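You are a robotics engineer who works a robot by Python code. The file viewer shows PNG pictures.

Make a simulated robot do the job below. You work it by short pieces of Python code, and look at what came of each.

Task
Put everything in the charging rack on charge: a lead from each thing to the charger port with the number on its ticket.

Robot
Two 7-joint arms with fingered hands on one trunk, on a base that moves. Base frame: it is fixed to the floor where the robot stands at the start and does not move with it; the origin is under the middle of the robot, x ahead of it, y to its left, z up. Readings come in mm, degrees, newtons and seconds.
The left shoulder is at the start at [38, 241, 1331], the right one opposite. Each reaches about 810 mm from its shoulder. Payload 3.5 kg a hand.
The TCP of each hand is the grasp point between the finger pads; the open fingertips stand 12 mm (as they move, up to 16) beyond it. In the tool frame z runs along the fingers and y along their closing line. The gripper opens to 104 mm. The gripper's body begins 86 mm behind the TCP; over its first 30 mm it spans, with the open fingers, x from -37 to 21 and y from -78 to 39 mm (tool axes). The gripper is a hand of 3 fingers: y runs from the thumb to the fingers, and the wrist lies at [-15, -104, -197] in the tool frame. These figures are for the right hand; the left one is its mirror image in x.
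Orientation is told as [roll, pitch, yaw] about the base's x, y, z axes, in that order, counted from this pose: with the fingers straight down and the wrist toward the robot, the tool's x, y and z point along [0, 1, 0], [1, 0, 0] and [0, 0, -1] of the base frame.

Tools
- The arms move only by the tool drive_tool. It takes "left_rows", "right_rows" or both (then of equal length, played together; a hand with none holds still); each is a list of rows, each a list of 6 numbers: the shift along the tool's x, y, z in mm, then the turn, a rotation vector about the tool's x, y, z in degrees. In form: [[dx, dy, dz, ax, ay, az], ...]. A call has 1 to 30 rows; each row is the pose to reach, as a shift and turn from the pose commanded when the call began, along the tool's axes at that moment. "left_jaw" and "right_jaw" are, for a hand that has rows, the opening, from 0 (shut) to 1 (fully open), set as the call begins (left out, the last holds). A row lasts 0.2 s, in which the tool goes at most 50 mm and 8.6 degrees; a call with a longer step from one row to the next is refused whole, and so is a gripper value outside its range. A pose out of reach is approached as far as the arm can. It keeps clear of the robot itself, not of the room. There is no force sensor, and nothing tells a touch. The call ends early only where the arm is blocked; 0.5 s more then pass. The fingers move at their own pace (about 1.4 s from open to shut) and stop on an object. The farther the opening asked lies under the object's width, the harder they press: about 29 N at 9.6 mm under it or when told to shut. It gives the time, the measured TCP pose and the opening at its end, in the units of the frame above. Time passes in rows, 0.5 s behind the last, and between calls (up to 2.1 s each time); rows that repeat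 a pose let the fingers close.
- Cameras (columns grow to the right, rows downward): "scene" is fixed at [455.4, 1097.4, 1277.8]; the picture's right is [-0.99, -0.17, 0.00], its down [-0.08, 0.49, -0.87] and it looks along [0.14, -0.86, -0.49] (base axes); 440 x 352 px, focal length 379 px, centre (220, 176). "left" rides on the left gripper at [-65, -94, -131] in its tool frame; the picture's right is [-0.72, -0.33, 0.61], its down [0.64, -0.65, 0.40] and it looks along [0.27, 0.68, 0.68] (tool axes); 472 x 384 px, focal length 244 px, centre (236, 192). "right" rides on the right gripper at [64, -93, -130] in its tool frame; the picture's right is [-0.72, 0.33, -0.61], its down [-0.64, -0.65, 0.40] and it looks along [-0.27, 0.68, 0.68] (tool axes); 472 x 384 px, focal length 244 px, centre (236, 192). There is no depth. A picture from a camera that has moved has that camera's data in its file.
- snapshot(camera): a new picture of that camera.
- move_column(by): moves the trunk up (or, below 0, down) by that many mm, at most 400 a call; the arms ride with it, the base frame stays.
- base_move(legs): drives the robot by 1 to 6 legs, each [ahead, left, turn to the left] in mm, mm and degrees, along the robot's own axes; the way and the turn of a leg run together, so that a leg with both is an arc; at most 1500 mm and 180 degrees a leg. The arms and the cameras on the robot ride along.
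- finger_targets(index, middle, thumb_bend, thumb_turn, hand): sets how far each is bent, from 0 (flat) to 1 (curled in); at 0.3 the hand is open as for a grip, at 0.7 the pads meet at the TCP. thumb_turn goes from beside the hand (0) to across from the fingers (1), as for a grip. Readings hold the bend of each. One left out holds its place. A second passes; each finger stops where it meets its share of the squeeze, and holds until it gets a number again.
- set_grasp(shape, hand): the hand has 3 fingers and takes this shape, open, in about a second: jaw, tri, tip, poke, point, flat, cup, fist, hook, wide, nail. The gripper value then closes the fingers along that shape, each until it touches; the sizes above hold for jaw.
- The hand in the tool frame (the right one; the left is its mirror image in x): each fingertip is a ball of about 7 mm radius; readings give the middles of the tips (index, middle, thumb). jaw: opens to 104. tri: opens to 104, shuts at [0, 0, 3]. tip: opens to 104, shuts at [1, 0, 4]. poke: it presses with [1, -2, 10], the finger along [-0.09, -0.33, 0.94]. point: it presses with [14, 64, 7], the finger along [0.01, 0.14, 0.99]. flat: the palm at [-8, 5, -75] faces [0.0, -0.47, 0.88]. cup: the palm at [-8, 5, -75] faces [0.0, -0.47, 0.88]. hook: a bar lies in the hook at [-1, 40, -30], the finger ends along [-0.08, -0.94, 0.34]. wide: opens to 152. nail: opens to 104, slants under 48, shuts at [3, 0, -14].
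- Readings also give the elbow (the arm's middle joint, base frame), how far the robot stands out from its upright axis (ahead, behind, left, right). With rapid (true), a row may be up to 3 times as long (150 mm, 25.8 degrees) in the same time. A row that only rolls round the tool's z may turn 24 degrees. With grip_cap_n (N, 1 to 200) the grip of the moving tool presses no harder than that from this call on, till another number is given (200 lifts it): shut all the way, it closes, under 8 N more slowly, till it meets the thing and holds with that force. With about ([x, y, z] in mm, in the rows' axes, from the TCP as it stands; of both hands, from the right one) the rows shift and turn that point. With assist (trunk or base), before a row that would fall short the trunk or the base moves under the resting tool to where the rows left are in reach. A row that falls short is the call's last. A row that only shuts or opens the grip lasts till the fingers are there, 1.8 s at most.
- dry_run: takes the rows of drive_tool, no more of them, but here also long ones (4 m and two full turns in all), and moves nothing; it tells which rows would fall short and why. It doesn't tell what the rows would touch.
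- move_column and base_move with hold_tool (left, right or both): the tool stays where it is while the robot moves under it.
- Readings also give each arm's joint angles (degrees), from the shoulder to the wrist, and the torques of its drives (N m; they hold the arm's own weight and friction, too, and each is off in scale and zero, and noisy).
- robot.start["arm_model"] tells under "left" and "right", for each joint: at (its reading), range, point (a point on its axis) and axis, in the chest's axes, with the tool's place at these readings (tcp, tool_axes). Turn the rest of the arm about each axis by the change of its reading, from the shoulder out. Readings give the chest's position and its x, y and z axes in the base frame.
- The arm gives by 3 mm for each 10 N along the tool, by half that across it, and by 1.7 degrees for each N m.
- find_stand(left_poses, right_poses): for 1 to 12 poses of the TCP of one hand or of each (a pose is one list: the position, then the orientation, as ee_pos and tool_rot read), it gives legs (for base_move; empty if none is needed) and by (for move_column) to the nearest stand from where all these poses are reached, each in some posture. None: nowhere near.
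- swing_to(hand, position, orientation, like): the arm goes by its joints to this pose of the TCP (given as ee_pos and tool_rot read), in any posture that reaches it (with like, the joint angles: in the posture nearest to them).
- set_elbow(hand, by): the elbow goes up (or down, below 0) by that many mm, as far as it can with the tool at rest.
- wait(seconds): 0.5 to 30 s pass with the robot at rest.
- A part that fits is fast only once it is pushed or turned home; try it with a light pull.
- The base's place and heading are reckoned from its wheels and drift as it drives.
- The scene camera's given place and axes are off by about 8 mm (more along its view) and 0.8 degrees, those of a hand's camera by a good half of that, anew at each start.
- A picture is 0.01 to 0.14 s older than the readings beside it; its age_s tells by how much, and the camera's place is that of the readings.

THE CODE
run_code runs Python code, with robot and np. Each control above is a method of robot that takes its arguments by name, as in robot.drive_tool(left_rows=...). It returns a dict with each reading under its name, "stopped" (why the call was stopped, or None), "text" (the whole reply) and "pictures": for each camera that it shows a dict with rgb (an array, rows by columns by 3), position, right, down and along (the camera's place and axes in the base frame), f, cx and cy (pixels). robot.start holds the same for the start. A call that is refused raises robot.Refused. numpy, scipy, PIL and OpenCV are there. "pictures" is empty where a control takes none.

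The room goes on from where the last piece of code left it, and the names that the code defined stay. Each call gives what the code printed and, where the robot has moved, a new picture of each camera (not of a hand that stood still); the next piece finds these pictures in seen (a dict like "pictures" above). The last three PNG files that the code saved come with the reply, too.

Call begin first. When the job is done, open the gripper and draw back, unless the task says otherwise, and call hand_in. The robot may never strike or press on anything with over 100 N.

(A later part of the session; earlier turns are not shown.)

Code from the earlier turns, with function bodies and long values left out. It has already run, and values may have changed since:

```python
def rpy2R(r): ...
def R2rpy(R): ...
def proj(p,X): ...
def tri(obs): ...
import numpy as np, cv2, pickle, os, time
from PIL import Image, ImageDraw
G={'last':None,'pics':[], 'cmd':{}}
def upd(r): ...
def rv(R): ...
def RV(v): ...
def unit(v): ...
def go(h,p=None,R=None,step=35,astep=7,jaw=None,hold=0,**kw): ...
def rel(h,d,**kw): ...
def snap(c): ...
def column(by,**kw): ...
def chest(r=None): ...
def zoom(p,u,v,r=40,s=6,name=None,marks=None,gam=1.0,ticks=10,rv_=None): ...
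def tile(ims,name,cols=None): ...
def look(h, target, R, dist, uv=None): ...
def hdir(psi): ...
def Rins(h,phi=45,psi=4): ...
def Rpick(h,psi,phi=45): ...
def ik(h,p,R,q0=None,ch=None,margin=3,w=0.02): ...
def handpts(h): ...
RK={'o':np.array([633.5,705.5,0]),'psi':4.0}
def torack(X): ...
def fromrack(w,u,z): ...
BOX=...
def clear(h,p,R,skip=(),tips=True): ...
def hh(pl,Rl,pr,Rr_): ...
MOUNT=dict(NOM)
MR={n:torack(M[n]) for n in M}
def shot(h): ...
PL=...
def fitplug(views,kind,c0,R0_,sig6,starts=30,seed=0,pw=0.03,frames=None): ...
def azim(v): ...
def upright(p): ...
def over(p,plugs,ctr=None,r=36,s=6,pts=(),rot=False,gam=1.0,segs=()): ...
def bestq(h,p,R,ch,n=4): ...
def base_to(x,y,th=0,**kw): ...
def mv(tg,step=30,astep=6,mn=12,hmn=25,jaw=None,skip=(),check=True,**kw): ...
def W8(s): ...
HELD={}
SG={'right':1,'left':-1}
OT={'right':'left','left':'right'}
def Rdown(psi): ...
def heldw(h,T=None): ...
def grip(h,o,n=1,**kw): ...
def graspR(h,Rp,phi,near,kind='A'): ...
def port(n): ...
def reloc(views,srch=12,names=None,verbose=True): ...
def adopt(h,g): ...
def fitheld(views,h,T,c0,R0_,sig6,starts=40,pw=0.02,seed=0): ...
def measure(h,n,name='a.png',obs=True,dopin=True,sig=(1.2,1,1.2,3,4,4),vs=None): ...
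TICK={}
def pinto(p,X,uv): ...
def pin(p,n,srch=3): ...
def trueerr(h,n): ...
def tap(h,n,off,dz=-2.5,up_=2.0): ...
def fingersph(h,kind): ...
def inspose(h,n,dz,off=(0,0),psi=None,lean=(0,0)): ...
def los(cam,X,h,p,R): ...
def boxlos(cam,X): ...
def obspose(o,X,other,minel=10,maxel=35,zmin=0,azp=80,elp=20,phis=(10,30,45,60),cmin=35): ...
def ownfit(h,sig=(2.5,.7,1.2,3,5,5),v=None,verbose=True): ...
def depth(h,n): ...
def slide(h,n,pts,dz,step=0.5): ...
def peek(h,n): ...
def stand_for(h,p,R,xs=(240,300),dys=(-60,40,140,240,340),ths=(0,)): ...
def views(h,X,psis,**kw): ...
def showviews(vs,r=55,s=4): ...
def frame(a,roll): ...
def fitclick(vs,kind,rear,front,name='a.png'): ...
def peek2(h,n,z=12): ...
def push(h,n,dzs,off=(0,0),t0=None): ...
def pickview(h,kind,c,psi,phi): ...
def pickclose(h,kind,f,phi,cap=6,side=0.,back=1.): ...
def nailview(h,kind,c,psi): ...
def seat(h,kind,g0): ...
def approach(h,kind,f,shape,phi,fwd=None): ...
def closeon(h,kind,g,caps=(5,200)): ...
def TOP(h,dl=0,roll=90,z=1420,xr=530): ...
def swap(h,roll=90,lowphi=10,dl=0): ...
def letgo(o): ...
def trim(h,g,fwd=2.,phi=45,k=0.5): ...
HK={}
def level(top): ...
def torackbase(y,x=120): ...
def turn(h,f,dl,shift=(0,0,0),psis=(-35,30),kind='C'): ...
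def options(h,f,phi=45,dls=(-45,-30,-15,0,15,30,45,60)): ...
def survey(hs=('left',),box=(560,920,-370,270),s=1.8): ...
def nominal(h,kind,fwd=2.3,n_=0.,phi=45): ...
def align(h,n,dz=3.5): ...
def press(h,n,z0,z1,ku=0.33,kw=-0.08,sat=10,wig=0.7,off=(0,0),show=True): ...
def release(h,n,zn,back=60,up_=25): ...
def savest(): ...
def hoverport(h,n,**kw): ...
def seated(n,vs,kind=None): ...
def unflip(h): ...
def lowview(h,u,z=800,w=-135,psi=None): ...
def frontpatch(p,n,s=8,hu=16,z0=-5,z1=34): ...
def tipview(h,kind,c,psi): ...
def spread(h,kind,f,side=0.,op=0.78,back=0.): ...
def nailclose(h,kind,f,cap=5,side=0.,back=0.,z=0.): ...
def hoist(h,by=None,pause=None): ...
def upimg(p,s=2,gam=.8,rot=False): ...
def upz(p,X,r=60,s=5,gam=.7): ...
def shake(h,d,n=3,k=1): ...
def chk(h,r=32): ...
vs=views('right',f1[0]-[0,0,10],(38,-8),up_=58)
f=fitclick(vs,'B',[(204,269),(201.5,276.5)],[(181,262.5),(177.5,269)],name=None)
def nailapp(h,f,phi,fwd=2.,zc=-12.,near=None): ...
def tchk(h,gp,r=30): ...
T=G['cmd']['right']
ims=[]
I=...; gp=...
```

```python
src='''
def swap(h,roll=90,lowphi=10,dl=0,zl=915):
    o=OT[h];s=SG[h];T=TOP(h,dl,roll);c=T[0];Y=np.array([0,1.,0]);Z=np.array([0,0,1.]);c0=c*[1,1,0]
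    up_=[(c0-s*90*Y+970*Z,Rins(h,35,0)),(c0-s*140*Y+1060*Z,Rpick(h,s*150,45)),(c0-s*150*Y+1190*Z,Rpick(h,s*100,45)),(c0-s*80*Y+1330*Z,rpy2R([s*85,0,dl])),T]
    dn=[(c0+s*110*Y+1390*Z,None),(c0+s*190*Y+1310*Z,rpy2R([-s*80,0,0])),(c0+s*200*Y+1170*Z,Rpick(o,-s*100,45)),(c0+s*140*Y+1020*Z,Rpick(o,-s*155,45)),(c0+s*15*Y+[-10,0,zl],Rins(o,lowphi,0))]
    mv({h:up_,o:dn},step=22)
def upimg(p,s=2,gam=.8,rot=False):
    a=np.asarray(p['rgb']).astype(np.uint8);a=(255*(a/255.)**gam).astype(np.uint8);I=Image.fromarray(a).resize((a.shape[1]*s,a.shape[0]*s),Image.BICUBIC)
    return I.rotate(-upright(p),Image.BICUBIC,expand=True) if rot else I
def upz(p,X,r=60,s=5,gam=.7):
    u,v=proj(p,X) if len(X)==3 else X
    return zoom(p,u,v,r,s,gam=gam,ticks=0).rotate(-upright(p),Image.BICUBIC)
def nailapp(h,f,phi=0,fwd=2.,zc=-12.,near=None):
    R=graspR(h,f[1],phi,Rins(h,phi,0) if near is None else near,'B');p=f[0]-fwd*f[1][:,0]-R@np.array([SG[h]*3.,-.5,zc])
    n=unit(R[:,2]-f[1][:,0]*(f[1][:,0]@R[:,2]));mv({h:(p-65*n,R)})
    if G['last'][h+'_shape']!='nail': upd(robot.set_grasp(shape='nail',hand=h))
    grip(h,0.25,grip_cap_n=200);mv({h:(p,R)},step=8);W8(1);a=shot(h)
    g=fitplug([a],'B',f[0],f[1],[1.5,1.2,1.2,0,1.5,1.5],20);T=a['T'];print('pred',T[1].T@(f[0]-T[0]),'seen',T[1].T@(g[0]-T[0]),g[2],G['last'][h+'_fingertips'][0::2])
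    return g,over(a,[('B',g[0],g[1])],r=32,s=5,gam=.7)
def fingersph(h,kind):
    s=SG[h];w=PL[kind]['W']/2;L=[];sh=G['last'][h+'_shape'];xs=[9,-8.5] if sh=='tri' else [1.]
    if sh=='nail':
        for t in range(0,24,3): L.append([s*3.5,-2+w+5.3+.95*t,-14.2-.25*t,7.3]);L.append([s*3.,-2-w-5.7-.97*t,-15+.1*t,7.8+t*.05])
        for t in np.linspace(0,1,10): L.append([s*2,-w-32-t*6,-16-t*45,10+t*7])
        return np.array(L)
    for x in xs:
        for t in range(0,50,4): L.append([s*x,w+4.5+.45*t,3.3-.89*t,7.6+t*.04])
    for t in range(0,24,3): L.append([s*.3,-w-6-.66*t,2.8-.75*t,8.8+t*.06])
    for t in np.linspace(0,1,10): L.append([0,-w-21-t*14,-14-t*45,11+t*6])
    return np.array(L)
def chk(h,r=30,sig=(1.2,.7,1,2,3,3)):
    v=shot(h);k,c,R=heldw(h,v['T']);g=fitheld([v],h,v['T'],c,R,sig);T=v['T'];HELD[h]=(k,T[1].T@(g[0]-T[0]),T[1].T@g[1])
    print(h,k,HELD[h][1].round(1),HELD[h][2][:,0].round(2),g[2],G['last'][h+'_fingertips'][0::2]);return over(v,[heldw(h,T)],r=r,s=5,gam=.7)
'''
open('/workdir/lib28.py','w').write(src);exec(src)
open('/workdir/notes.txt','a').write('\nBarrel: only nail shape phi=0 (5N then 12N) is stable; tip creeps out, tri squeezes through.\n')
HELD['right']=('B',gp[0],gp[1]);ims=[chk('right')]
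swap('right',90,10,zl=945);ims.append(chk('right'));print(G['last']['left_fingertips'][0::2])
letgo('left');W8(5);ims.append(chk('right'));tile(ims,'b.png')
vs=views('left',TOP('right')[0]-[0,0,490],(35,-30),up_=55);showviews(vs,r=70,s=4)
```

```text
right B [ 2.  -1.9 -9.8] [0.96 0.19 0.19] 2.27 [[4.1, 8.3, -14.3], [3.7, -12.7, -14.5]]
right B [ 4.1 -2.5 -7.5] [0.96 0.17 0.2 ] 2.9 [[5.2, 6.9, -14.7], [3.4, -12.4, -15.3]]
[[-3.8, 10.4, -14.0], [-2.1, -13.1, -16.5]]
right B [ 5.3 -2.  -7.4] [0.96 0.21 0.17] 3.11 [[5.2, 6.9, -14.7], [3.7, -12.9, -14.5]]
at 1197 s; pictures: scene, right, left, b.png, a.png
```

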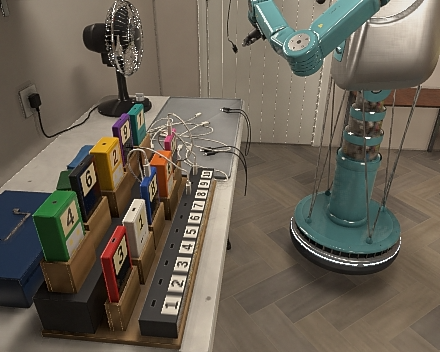

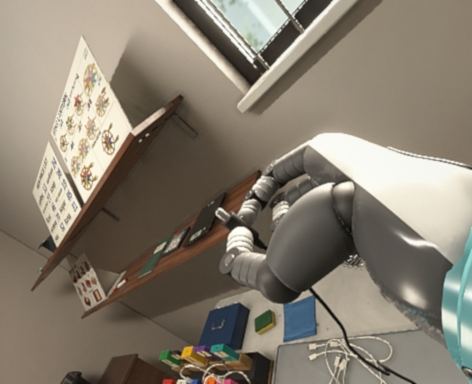

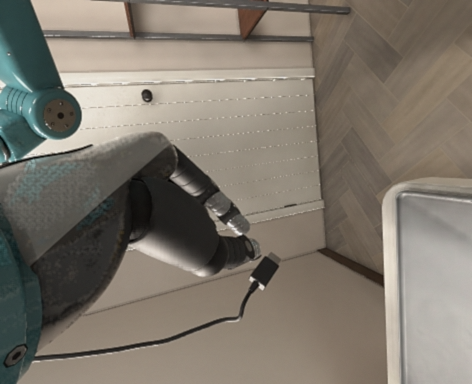

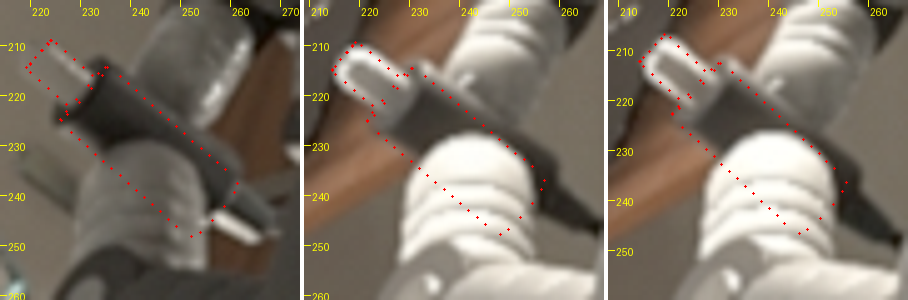

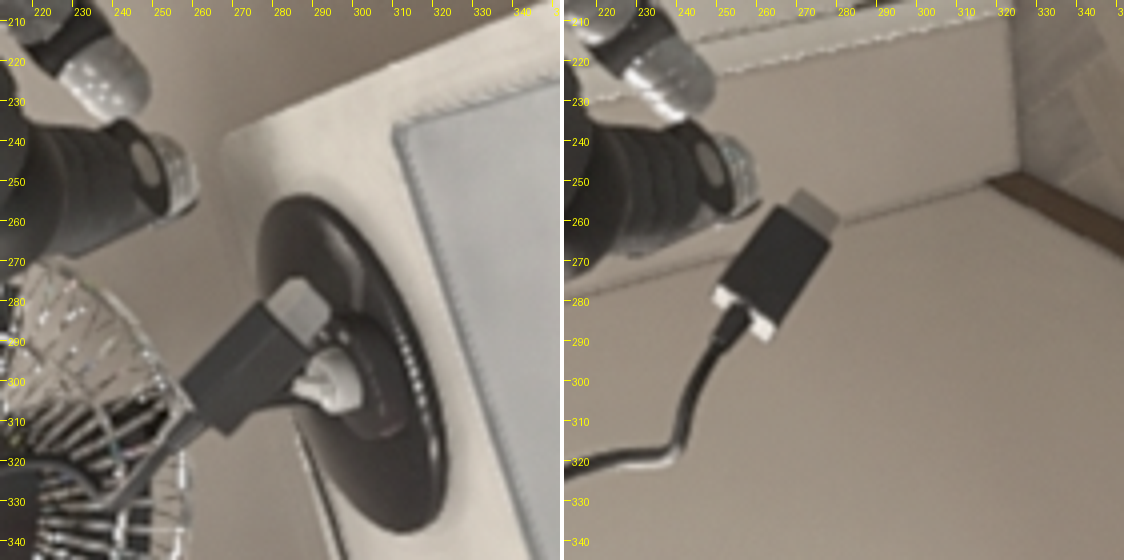

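```python
f=fitclick(vs,'A',[(263,307),(256.5,283.5)],[(284,286),(272,261.5)])
options('left',f);chk('right').save('b.png')
```

```text
A L 25.6 [0.99, 0.99] [0.04, 0.03] c [ 673.08 -347.75  960.86] axis [-0.25 -0.51 -0.82] az -38 [3.18, 3.33, 3.18, 2.83, 2.74, 3.11] 3.34
-45 top 18:
-30 top 21:
-15 top 32: z[ 0.2 -0.9 -0.5] m31 c145
0 top 42: z[ 0.4 -0.8 -0.5] m53 c156
15 top 55: z[ 0.6 -0.7 -0.5] m52 c159
30 top 37: z[ 0.7 -0.5 -0.5] m41 c170
45 top 19: z[ 0.8 -0.3 -0.5] m34 c182
60 top -1: z[ 0.9 -0.1 -0.5] m33 c192
right B [ 5.3 -2.1 -7.2] [0.97 0.21 0.15] 3.16 [[5.2, 6.9, -14.7], [3.7, -12.9, -14.5]]
at 1197 s; pictures: a.png, b.png
```

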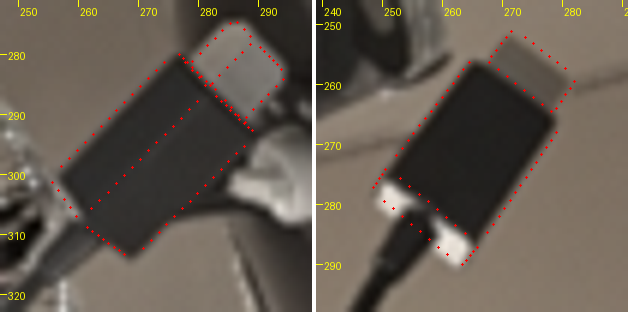

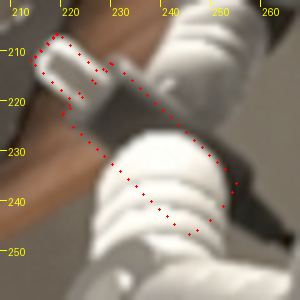

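```python
HK['left']='A'
g,I=approach('left','A',f,'tip',45);trim('left',g);I2=closeon('left','A',g,(4,12,25));tile([I,I2,chk('right')],'a.png')
```

```text
pred {'fwd': 1.7, 'y': -0.1, 'n': 0.2, 'phi': 45.1, 'skew': 0.1, 'roll': -0.1} 
seen {'fwd': 1.5, 'y': 0.8, 'n': 1.5, 'phi': 45.3, 'skew': 1.0, 'roll': 10.6} 3.73
left {'fwd': 2.9, 'y': -0.3, 'n': 0.7, 'phi': 46.1, 'skew': -2.2, 'roll': 6.9} 3.41
4.6 [[-1.0, 10.0, 4.3], [7.9, -2.0, -59.0], [-0.5, -13.3, 3.0]]
right B [ 5.  -2.4 -7.2] [0.97 0.15 0.19] 3.01 [[7.1, 6.5, -13.8], [4.0, -12.5, -15.1]]
at 1208 s; pictures: scene, left, a.png
```

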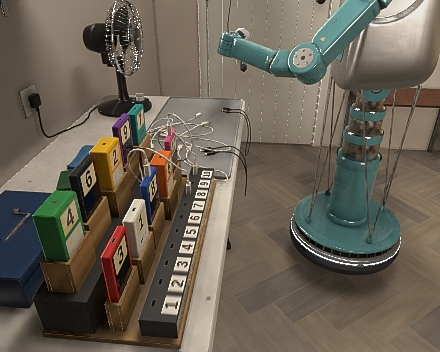

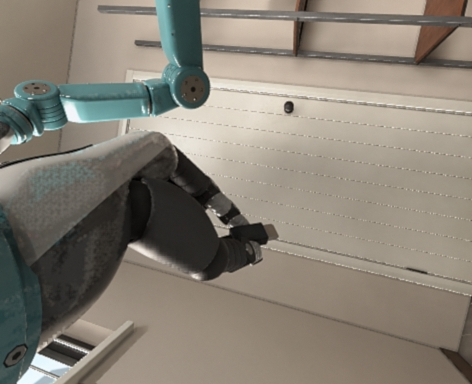

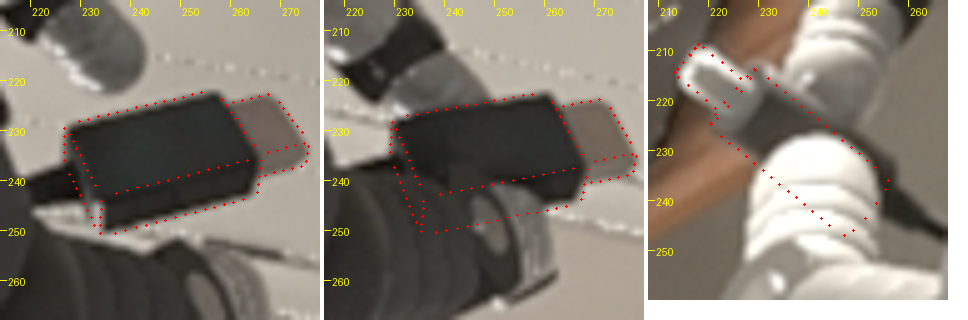

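```python
src='''
def torackbase(y,x=120,srch=20):
    b=G['last']['robot x, y, heading'];base_to(70,b[1]);base_to(70,y);base_to(x,y,hold_tool='both')
    vs=[shot('left'),shot('right')];reloc(vs,srch);print(RK);return vs
def rackover(p,s=2,gam=.8):
    I=upimg(p,s,gam);d=ImageDraw.Draw(I)
    for n in MR:
        if (port(n)-p['position'])@p['along']>0:
            u,v=proj(p,port(n))*s;d.ellipse([u-2,v-2,u+2,v+2],outline=(0,255,255))
    return I.rotate(-upright(p),Image.BICUBIC)
'''
open('/workdir/lib28.py','a').write(src);exec(src)
level('right');column(60);vs=torackbase(440)
tile([rackover(p) for p in vs],'a.png');tile([chk('left'),chk('right')],'b.png')
```

```text
reloc n 12 shift [ 2.49 11.8   0.89 -0.27] err med/max 0.22 0.47
reloc n 11 shift [0.02 0.02 0.01 0.03] err med/max 0.17 0.5
{'o': array([621.96, 723.19,  -0.85]), 'psi': np.float64(5.787239207950425)}
left A [-2.6  0.   5.7] [-0.7  -0.07  0.71] 2.89 [[-1.0, 10.0, 4.3], [0.4, -13.7, 3.1]]
right B [ 5.5 -2.3 -6.5] [0.96 0.21 0.18] 2.6 [[7.1, 6.5, -13.8], [5.1, -12.7, -14.7]]
at 1226 s; pictures: scene, right, left, a.png, b.png
```

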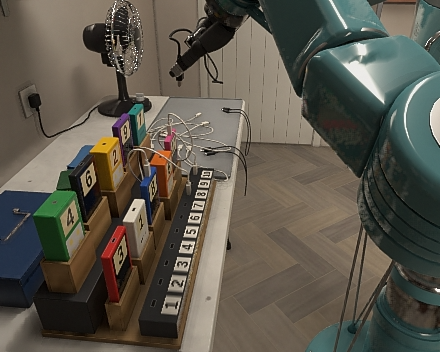

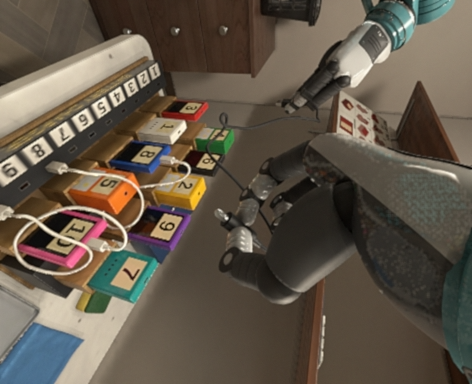

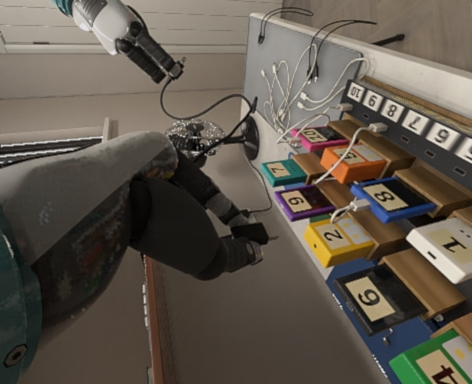

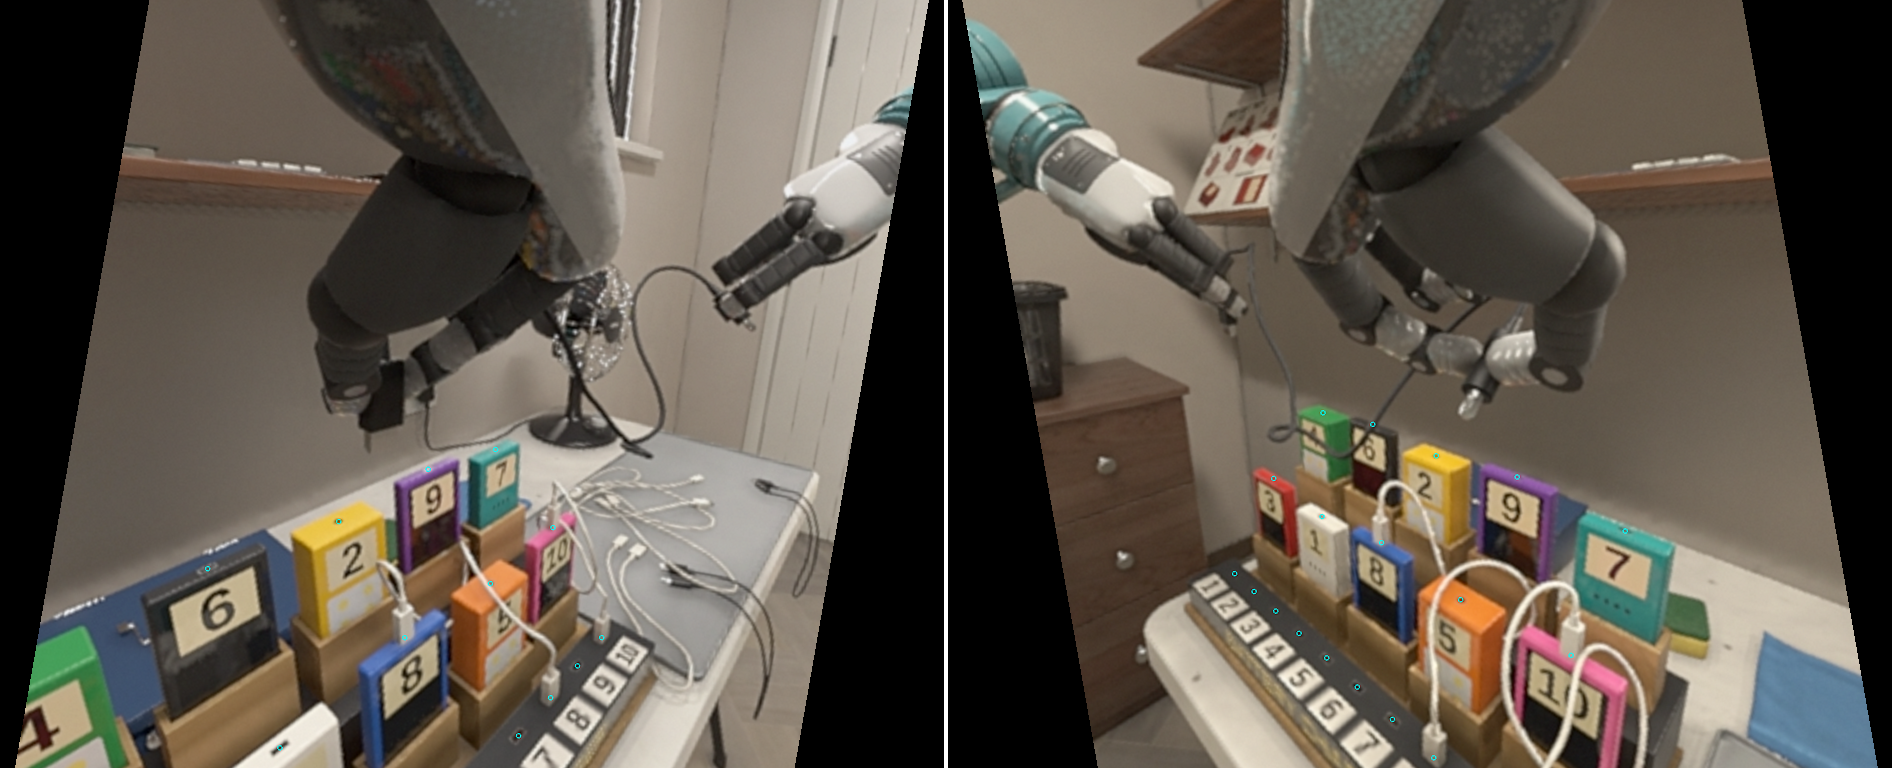

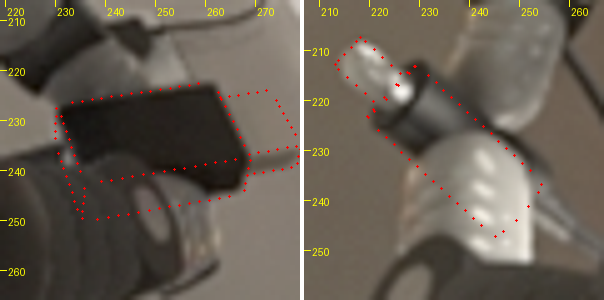

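```python
print({k:v for k,v in BOX.items() if k.startswith('loop')},{n:round(float(TICK[n][0]),1) for n in TICK if n[0]=='d'})
h='right';n='d5'
for ps in (RK['psi'],RK['psi']-12,RK['psi']-25):
    p,R=inspose(h,n,-9,psi=ps);print(round(ps),bestq(h,p,R,chest()),clear(h,p,R,skip=('loop8','loop10','front')),R2rpy(R))
    print(torack(p+handpts(h)[:-3,:3]@R.T).round(0).tolist())
zoom(vs[1],90,200,75,5,'a.png');zoom(vs[0],345,160,75,5,'b.png')
```

```text
{'loop10': ([0, 360, 790], [90, 458, 1000]), 'loop8': ([-5, 195, 790], [110, 345, 990])} {'d3': 47.2, 'd1': 44.0, 'd8': 47.0, 'd5': 37.0, 'd10': 47.0, 'd4': 113.9, 'd6': 123.9, 'd2': 113.9, 'd9': 124.0, 'd7': 121.0}
6 (45, array([  61,   22, -100,   77,  -51,  -24,   28])) (54.4, 'back', 11) [-79.56  12.1   95.79]
[[17.0, 298.0, 915.0], [18.0, 263.0, 913.0], [12.0, 332.0, 924.0], [-26.0, 280.0, 928.0], [-31.0, 314.0, 936.0], [-35.0, 343.0, 943.0], [-74.0, 346.0, 953.0], [-98.0, 368.0, 968.0], [-130.0, 391.0, 979.0], [-78.0, 399.0, 888.0], [-83.0, 385.0, 916.0]]
-6 (35, array([ 33,  12, -56,  78, -28, -22, -32])) (52.5, 'back', 11) [-79.56  12.1   83.79]
[[19.0, 290.0, 915.0], [27.0, 256.0, 913.0], [7.0, 323.0, 924.0], [-19.0, 264.0, 928.0], [-31.0, 296.0, 936.0], [-42.0, 323.0, 943.0], [-81.0, 318.0, 953.0], [-108.0, 335.0, 968.0], [-144.0, 351.0, 979.0], [-95.0, 369.0, 888.0], [-97.0, 354.0, 916.0]]
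-19 (24, array([ 26,   1, -46,  75, -43, -31, -31])) (50.1, 'back', 11) [-79.56  12.1   70.79]
[[23.0, 283.0, 915.0], [38.0, 251.0, 913.0], [4.0, 311.0, 924.0], [-9.0, 248.0, 928.0], [-27.0, 277.0, 936.0], [-44.0, 301.0, 943.0], [-81.0, 288.0, 953.0], [-112.0, 298.0, 968.0], [-150.0, 305.0, 979.0], [-106.0, 334.0, 888.0], [-104.0, 319.0, 916.0]]
at 1226 s; pictures: a.png, b.png
```

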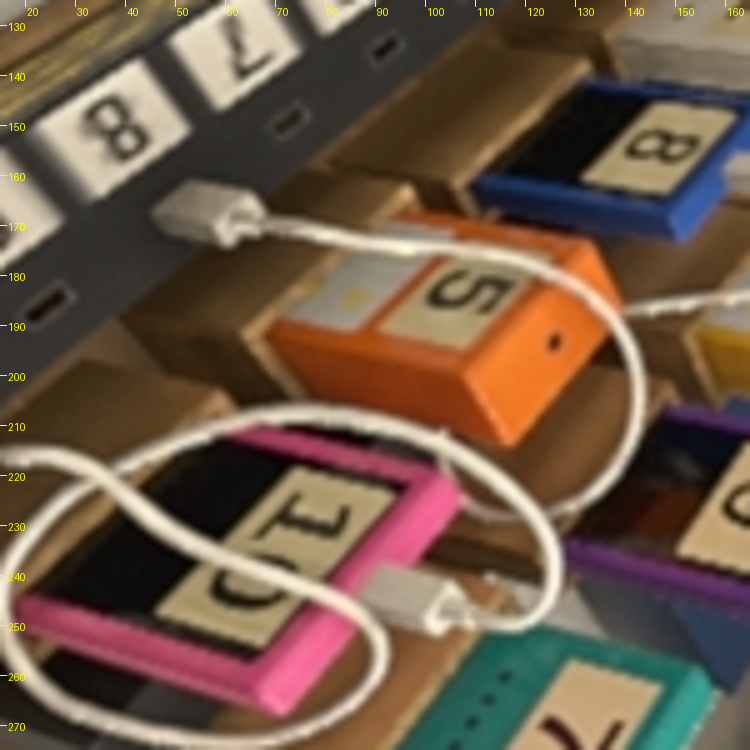

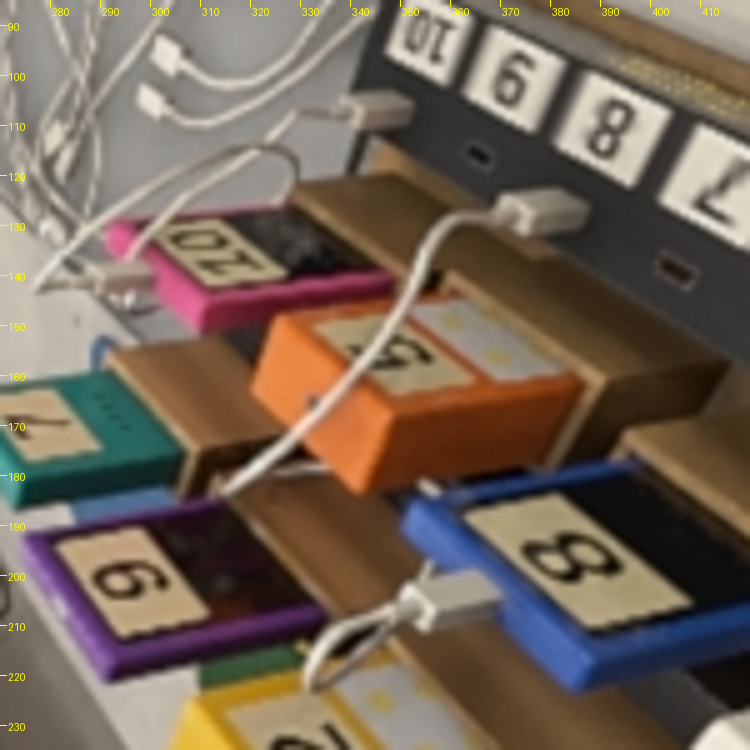

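```python
def tricord(pa,A,pb,B):
    B=np.array(B,float);D=np.vstack([np.linspace(B[i],B[i+1],12) for i in range(len(B)-1)]);out=[]
    for a in A:
        L=[tri([(pa,*a),(pb,*b)]) for b in D];X,e=min(L,key=lambda t:sum(t[1]));out.append(X);print(a,torack(X).round(0),e)
    return np.array(out)
C8=tricord(vs[1],[(67,169),(90,173),(110,176),(125,180),(135,186),(142,197),(143,206),(139,218)],vs[0],[(369,127),(357,131),(353,140),(346,153),(338,163),(328,173),(318,181),(314,184),(312,187)])
```

```text
(67, 169) [ -1. 323. 825.] [0.21, 0.19]
(90, 173) [  7. 314. 856.] [0.06, 0.05]
(110, 176) [ 21. 300. 875.] [0.26, 0.25]
(125, 180) [ 34. 292. 891.] [0.05, 0.05]
(135, 186) [ 47. 289. 903.] [0.06, 0.06]
(142, 197) [ 67. 293. 911.] [0.23, 0.23]
(143, 206) [ 81. 301. 912.] [0.1, 0.09]
(139, 218) [100. 314. 906.] [0.06, 0.06]
at 1226 s; pictures: none, as the robot has not moved
```

```python
LOOPS=('loop8','loop10')
ps=inspose(h,n,25)
sv=dict(BOX)
ob=obspose('left',port(n)+[0,0,25],ps,azp=90,elp=18,cmin=25,minel=8)
print(np.linalg.norm(ob[0]-ps[0]),torack(ob[0]))
mv({'right':(ps[0]+[0,0,110],ps[1])},step=15)
mv({'right':ps,'left':ob},step=12,skip=LOOPS,mn=0)
g,vs=measure(h,n,sig=(1.2,.8,1.2,0,4,4))
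tile([rackover(p) for p in vs],'b.png')
```

```text
obs [ 762.93  580.57 1015.6 ] el,az,D,clr,hh,los,phi,dps [20, 88, 320, 29, 111, 5, 30, 30]
174.19735484810144 [ 125.87  156.1  1016.45]
d5 tip(w,u,z) [-0.55  3.58 25.05] pred [-0.1  0.3 24.5] lean(w,u) 2.2 4.5 yaw -0.9 sc 2.3 pins [[0.9, -1.0, -0.4], [-1.2, 1.2, -3.2]]
at 1233 s; pictures: scene, right, left, a.png, b.png
```

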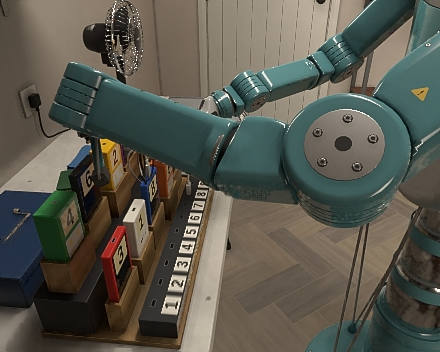

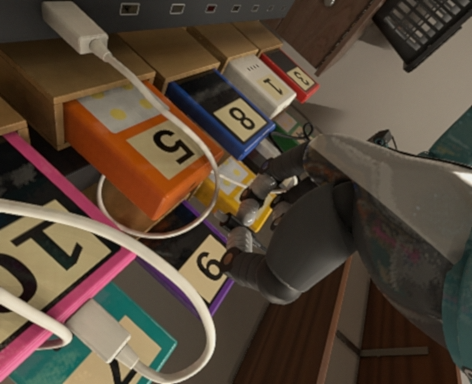

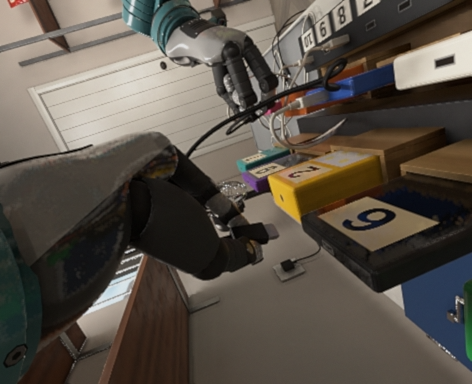

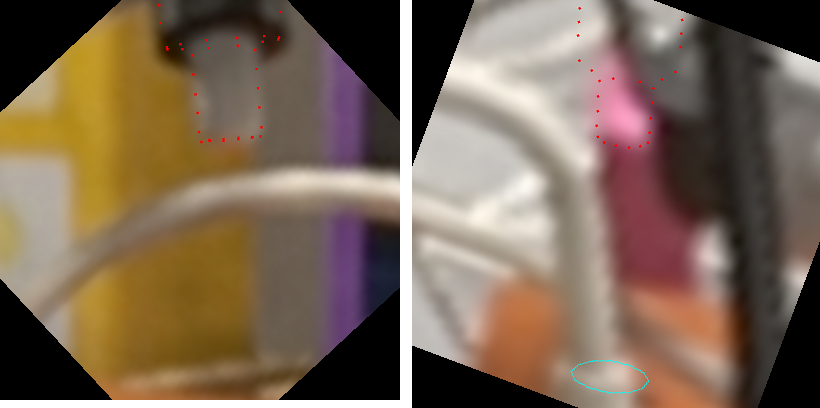

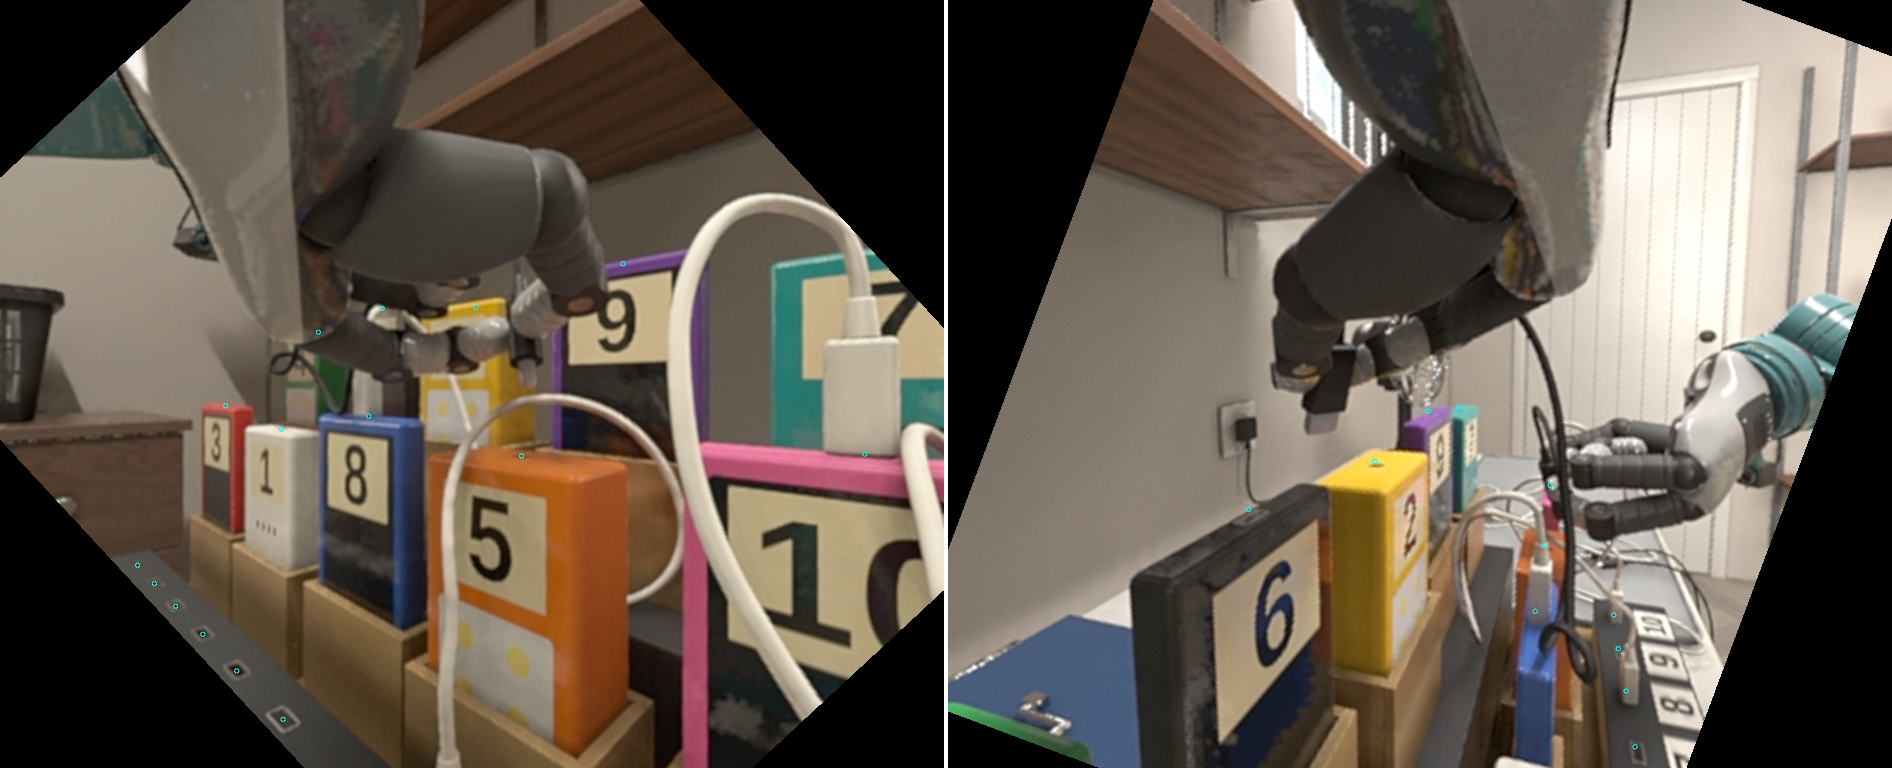

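```python
def lowobs(o,X,other,azp=55,elp=-7,Ds=(260,300,340),cmin=20,skip=()):
    L=[];s=SG[o]
    for phi in (0,15,30,45):
      for dps in (-15,0,15,30,45):
        R=Rins(o,phi,RK['psi']+s*dps)
        for D in Ds:
          for uv in [(a,b) for a in (140,170,200,230,260) for b in (70,100,130,160,190)]:
            if uv[0]>215 and uv[1]>130: continue
            p=look(o,X,R,D,(uv[0] if s>0 else 472-uv[0],uv[1]));cam=p+R@MOUNT[o][0];el=np.degrees(np.arcsin(unit(cam-X)[2]))
            if abs(el-elp)>7: continue
            c=clear(o,p,R,skip)[0]
            if c<cmin: continue
            d=hh(p,R,*other) if o=='left' else hh(*other,p,R)
            if d<35: continue
            az=s*(azim(X-cam)-RK['psi']);sc=-D/40-abs(az-azp)/8-abs(el-elp)/4+min(d,80)/40+min(c,50)/25-np.hypot(uv[0]-236,uv[1]-192)/120
            L.append((sc,p,R,el,az,D,c,d,phi,dps,uv[0],uv[1]))
    L.sort(key=lambda t:-t[0])
    for b in L[:25]:
        if ik(o,b[1],b[2],margin=8)[1]<1.5: print('obs',torack(b[1]).round(0),'el,az,D,clr,hh,phi,dps,uv',[round(float(x)) for x in b[3:]]);return b[1],b[2]
    raise Exception('no observer pose %d'%len(L))
ob=lowobs('left',port(n)+[0,0,25],ps)
p,R=G['cmd']['left']
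mv({'left':[(p+[0,0,40],R),(ob[0]+[0,0,90],ob[1]),ob]},step=14)
g,vs=measure(h,n,sig=(1.2,.8,1.2,0,4,4))
tile([over(v,[('B',g[0],g[1])],port(n)+[0,0,25],r=40,s=7,rot=True,gam=.7) for v in vs],'a.png')
```

```text
obs [-10. 119. 953.] el,az,D,clr,hh,phi,dps,uv [-5, 55, 340, 46, 81, 0, 0, 230, 130]
d5 tip(w,u,z) [ 1.49  1.35 24.85] pred [-0.1  0.3 24.5] lean(w,u) 0.9 1.8 yaw -0.9 sc 2.27 pins [[0.8, -0.9, -0.6], [0.4, 0.4, -1.7]]
at 1238 s; pictures: scene, left, a.png
```

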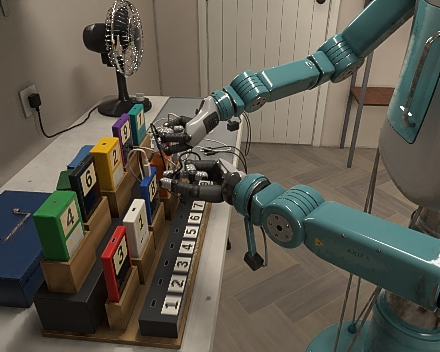

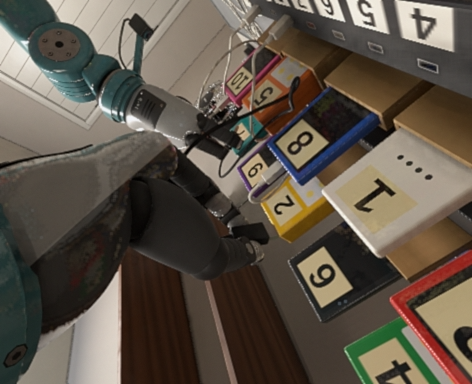

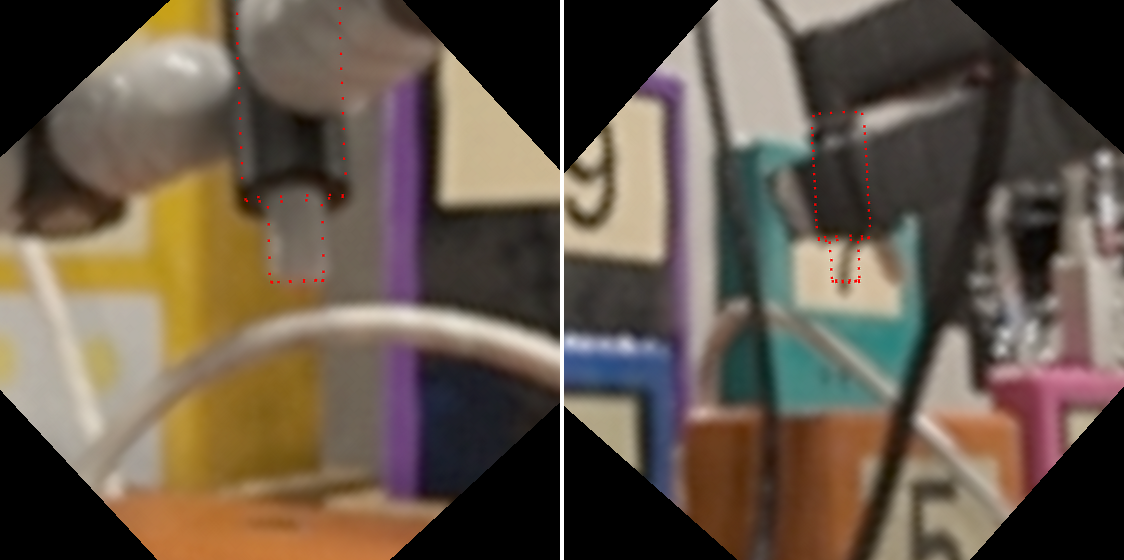

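```python
X=port(n)+[0,0,38]
tile([zoom(vs[0],*proj(vs[0],X),30,10,gam=.6,ticks=5),zoom(vs[1],*proj(vs[1],X),20,15,gam=.6,ticks=5)],'a.png')
```

```text
at 1238 s; pictures: a.png
```

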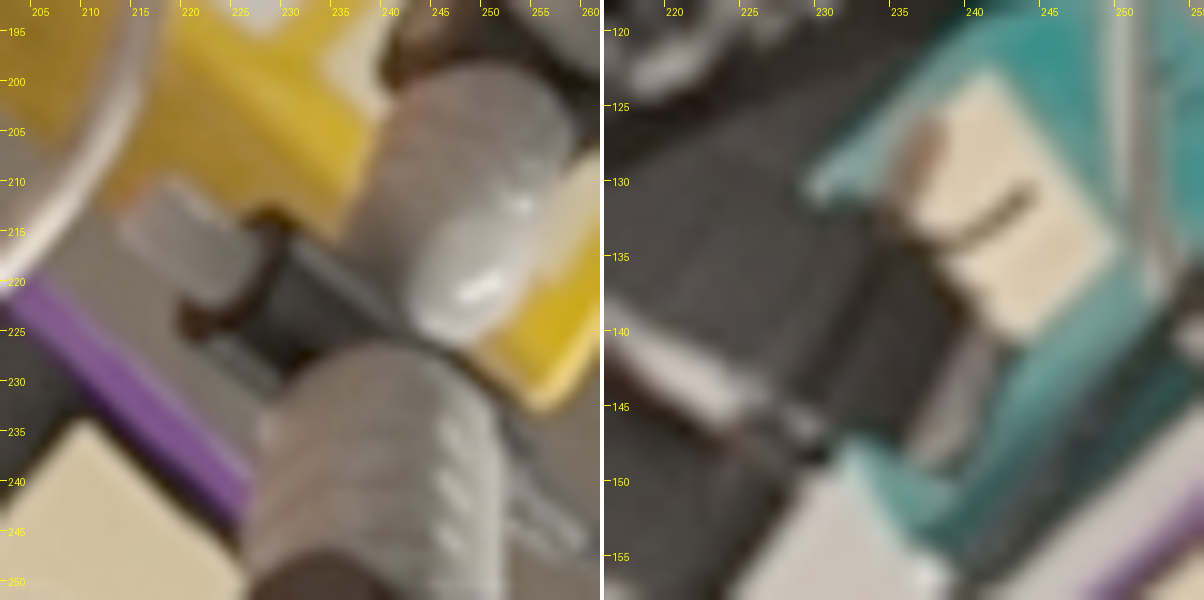

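```python
A,e1=tri([(vs[0],216.3,212.7),(vs[1],238,126.5)]);B,e2=tri([(vs[0],225.5,219),(vs[1],235.3,132.8)]);print(torack(A)-MR[n],e1,torack(B)-MR[n],e2,np.linalg.norm(A-B))
T=vs[0]['T'];a=unit(A-B);print(T[1].T@a,T[1].T@(A-20.8*a-T[0]))
g=fitheld(vs,h,T,A-20.8*a,frame(a,0),(1,.8,.8,0,5,5));print(T[1].T@g[1][:,0],T[1].T@(g[0]-T[0]),g[2])
tile([over(v,[('B',g[0],g[1])],port(n)+[0,0,35],r=30,s=8,rot=True,gam=.7) for v in vs],'a.png')
```

```text
[-6.02  7.72 25.29] [0.12, 0.06] [-3.82  4.57 33.34] [0.48, 0.24] 8.91776630497862
[ 0.99 -0.16 -0.07] [ 6.83 -1.97 -7.05]
[ 0.98 -0.16 -0.13] [ 6.8  -2.74 -6.95] 2.29
at 1238 s; pictures: a.png
```

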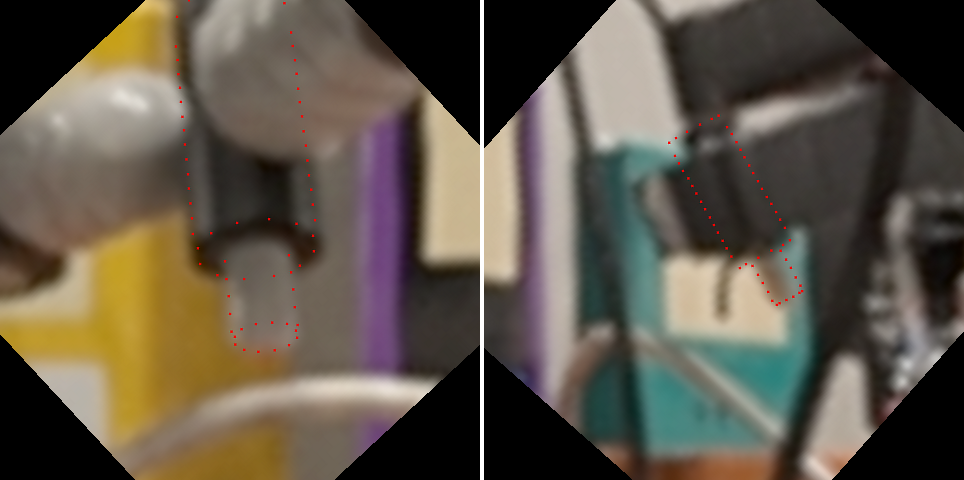

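```python
g=(g[0]+[0,0,0],g[1]);a=unit(T[1]@np.array([.985,-.16,-.1]));g=(A-20.8*a,frame(a,0));adopt(h,g)
BOX['p8']=([-5,313,790],[5,331,826]);BOX['p10']=([-5,405,790],[5,423,826]);BOX['d10plug']=([49,392,900],[59,406,937]);BOX['d8plug']=([49,200,900],[59,214,937])
for ps_ in (RK['psi']+10,RK['psi'],RK['psi']-12,RK['psi']-25):
    p,R=inspose(h,n,-9,psi=ps_);print(round(ps_),bestq(h,p,R,chest()),clear(h,p,R,skip=('loop8','loop10','front')),R2rpy(R))
    print(torack(p+handpts(h)[:-3,:3]@R.T).round(0).tolist())
```

```text
16 (28, array([ 30,   5, -34,  48, -26,  43, -44])) (4.8, 'charger', 9) [-95.83  -9.18 105.79]
[[15.0, 308.0, 907.0], [9.0, 275.0, 918.0], [16.0, 343.0, 901.0], [-32.0, 302.0, 913.0], [-31.0, 337.0, 907.0], [-31.0, 367.0, 901.0], [-69.0, 378.0, 899.0], [-90.0, 407.0, 897.0], [-117.0, 435.0, 890.0], [-48.0, 401.0, 821.0], [-61.0, 399.0, 850.0]]
6 (23, array([ 23,   0, -26,  54, -28,  35, -51])) (5.9, 'charger', 9) [-95.83  -9.18  95.79]
[[15.0, 301.0, 907.0], [14.0, 267.0, 918.0], [10.0, 336.0, 901.0], [-31.0, 287.0, 913.0], [-36.0, 321.0, 907.0], [-41.0, 351.0, 901.0], [-81.0, 355.0, 899.0], [-106.0, 381.0, 897.0], [-138.0, 404.0, 890.0], [-63.0, 381.0, 821.0], [-76.0, 378.0, 850.0]]
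-6 (12, array([ 17, -11, -13,  57, -34,  31, -62])) (12.2, 'charger', 9) [-95.83  -9.18  83.79]
[[16.0, 293.0, 907.0], [23.0, 260.0, 918.0], [4.0, 326.0, 901.0], [-26.0, 270.0, 913.0], [-38.0, 302.0, 907.0], [-49.0, 330.0, 901.0], [-89.0, 326.0, 899.0], [-119.0, 346.0, 897.0], [-155.0, 362.0, 890.0], [-77.0, 355.0, 821.0], [-89.0, 349.0, 850.0]]
-19 (26, array([  34,    3,  -69,   53, -100,  -48,   50])) (17.9, 'charger', 9) [-95.83  -9.18  70.79]
[[19.0, 285.0, 907.0], [33.0, 254.0, 918.0], [0.0, 314.0, 901.0], [-16.0, 253.0, 913.0], [-35.0, 282.0, 907.0], [-52.0, 306.0, 901.0], [-90.0, 294.0, 899.0], [-124.0, 306.0, 897.0], [-163.0, 313.0, 890.0], [-85.0, 325.0, 821.0], [-96.0, 316.0, 850.0]]
at 1238 s; pictures: none, as the robot has not moved
```

```python
src='''
DPSI={'left':0,'right':0}
def inspose(h,n,dz,off=(0,0),psi=None,lean=(0,0)):
    k,c,Rp=HELD[h];ps=RK['psi']+(DPSI[h] if k=='B' else 0) if psi is None else psi;phi=np.degrees(np.arctan2(Rp[2,0],SG[h]*Rp[0,0]))
    Rs=[Rdown(a)@Rp.T for a in (ps,ps+180)];R=min(Rs,key=lambda R:np.linalg.norm(rv(R.T@Rins(h,phi,ps))))
    if k=='B':
        R_=Rins(h,phi,ps);a=R_@Rp[:,0];ax=np.cross(a,[0,0,-1]);R=RV(unit(ax+1e-12)*np.degrees(np.arcsin(np.linalg.norm(ax))))@R_
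    R=RV(-lean[0]*hdir(RK['psi']+90)-lean[1]*hdir(RK['psi']))@R
    tip=fromrack(MR[n][0]+off[0],MR[n][1]+off[1],MR[n][2]+dz)
    return tip-R@(c+Rp[:,0]*(PL[k]['L']/2+PL[k]['tl'])),R
def lowobs(o,X,other,azp=55,elp=-7,Ds=(260,300,340),cmin=20,skip=()):
    L=[];s=SG[o]
    for phi in (0,15,30,45):
      for dps in (-15,0,15,30,45):
        R=Rins(o,phi,RK['psi']+s*dps)
        for D in Ds:
          for uv in [(a,b) for a in (140,170,200,230,260) for b in (70,100,130,160,190)]:
            if uv[0]>215 and uv[1]>130: continue
            p=look(o,X,R,D,(uv[0] if s>0 else 472-uv[0],uv[1]));cam=p+R@MOUNT[o][0];el=np.degrees(np.arcsin(unit(cam-X)[2]))
            if abs(el-elp)>7: continue
            c=clear(o,p,R,skip)[0]
            if c<cmin: continue
            d=hh(p,R,*other) if o=='left' else hh(*other,p,R)
            if d<35: continue
            az=s*(azim(X-cam)-RK['psi']);sc=-D/40-abs(az-azp)/8-abs(el-elp)/4+min(d,80)/40+min(c,50)/25-np.hypot(uv[0]-236,uv[1]-192)/120
            L.append((sc,p,R,el,az,D,c,d,phi,dps,uv[0],uv[1]))
    L.sort(key=lambda t:-t[0])
    for b in L[:25]:
        if ik(o,b[1],b[2],margin=8)[1]<1.5: print('obs',torack(b[1]).round(0),'el,az,D,clr,hh,phi,dps,uv',[round(float(x)) for x in b[3:]]);return b[1],b[2]
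    raise Exception('no observer pose %d'%len(L))
def showm(vs,g,k,X,r=30,s=8): tile([over(v,[(k,g[0],g[1])],X,r=r if i==0 else int(r*.6),s=s if i==0 else int(s/.6),rot=True,gam=.7,pts=[port(n)]) for i,v in enumerate(vs)],'a.png')
'''
open('/workdir/lib28.py','a').write(src);exec(src)
DPSI['right']=-12
ps=inspose(h,n,25);ob=lowobs('left',port(n)+[0,0,20],ps,azp=62,elp=0)
mv({'right':[(G['cmd'][h][0]+[0,0,15],None),(ps[0]+[0,0,15],ps[1]),ps],'left':ob},step=6,astep=3,skip=LOOPS,mn=5)
g,vs=measure(h,n,sig=(1.,.8,1.,0,3,3),name=None);showm(vs,g,'B',port(n)+[0,0,22])
```

```text
obs [ 14. 119. 977.] el,az,D,clr,hh,phi,dps,uv [0, 65, 340, 46, 86, 0, 15, 200, 130]
no pin in left
d5 tip(w,u,z) [ 0.52  0.89 24.85] pred [-0.3  0.6 25.6] lean(w,u) 1.2 1.0 yaw -20.7 sc 2.21 pins [[0.7, -0.7, -1.0], [0.0]]
at 1242 s; pictures: scene, right, left, a.png
```

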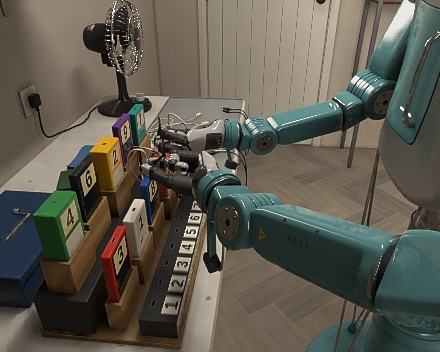

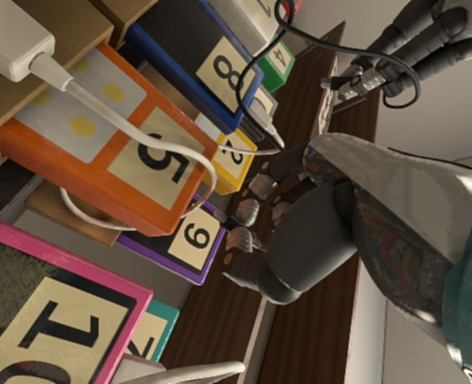

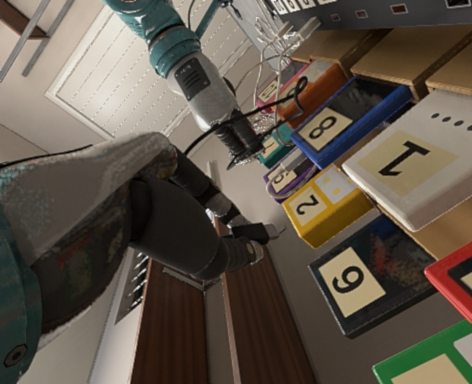

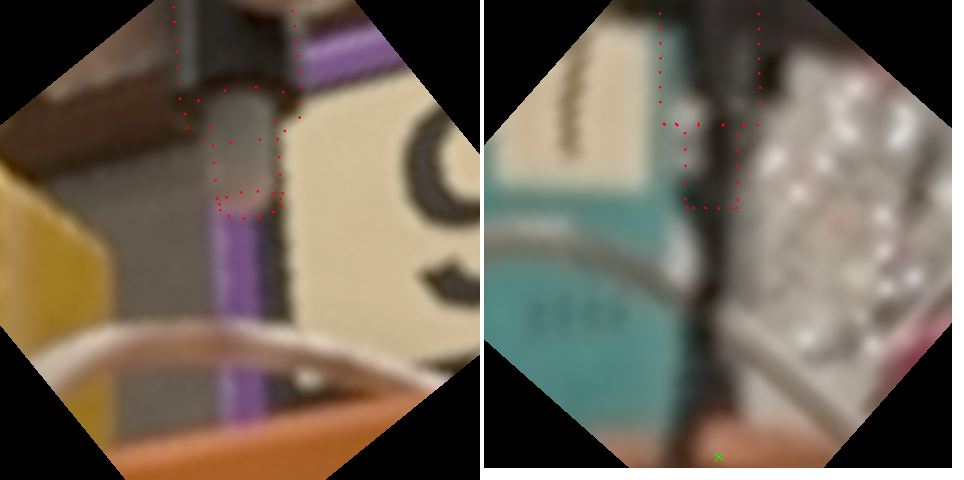

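```python
ob=lowobs('left',port(n)+[0,0,20],ps,azp=42,elp=-4,Ds=(300,340))
mv({'left':ob},step=10)
g,vs=measure(h,n,sig=(1.,.8,1.,0,3,3),name=None);showm(vs,g,'B',port(n)+[0,0,22])
```

```text
obs [-54. 156. 951.] el,az,D,clr,hh,phi,dps,uv [-4, 45, 340, 46, 60, 0, 0, 200, 160]
d5 tip(w,u,z) [ 1.24  0.42 26.15] pred [-0.3  0.6 25.6] lean(w,u) 3.4 -0.9 yaw -20.7 sc 2.33 pins [[0.6, -0.6, -1.0], [0.3, 0.5, -1.5]]
at 1245 s; pictures: scene, left, a.png
```

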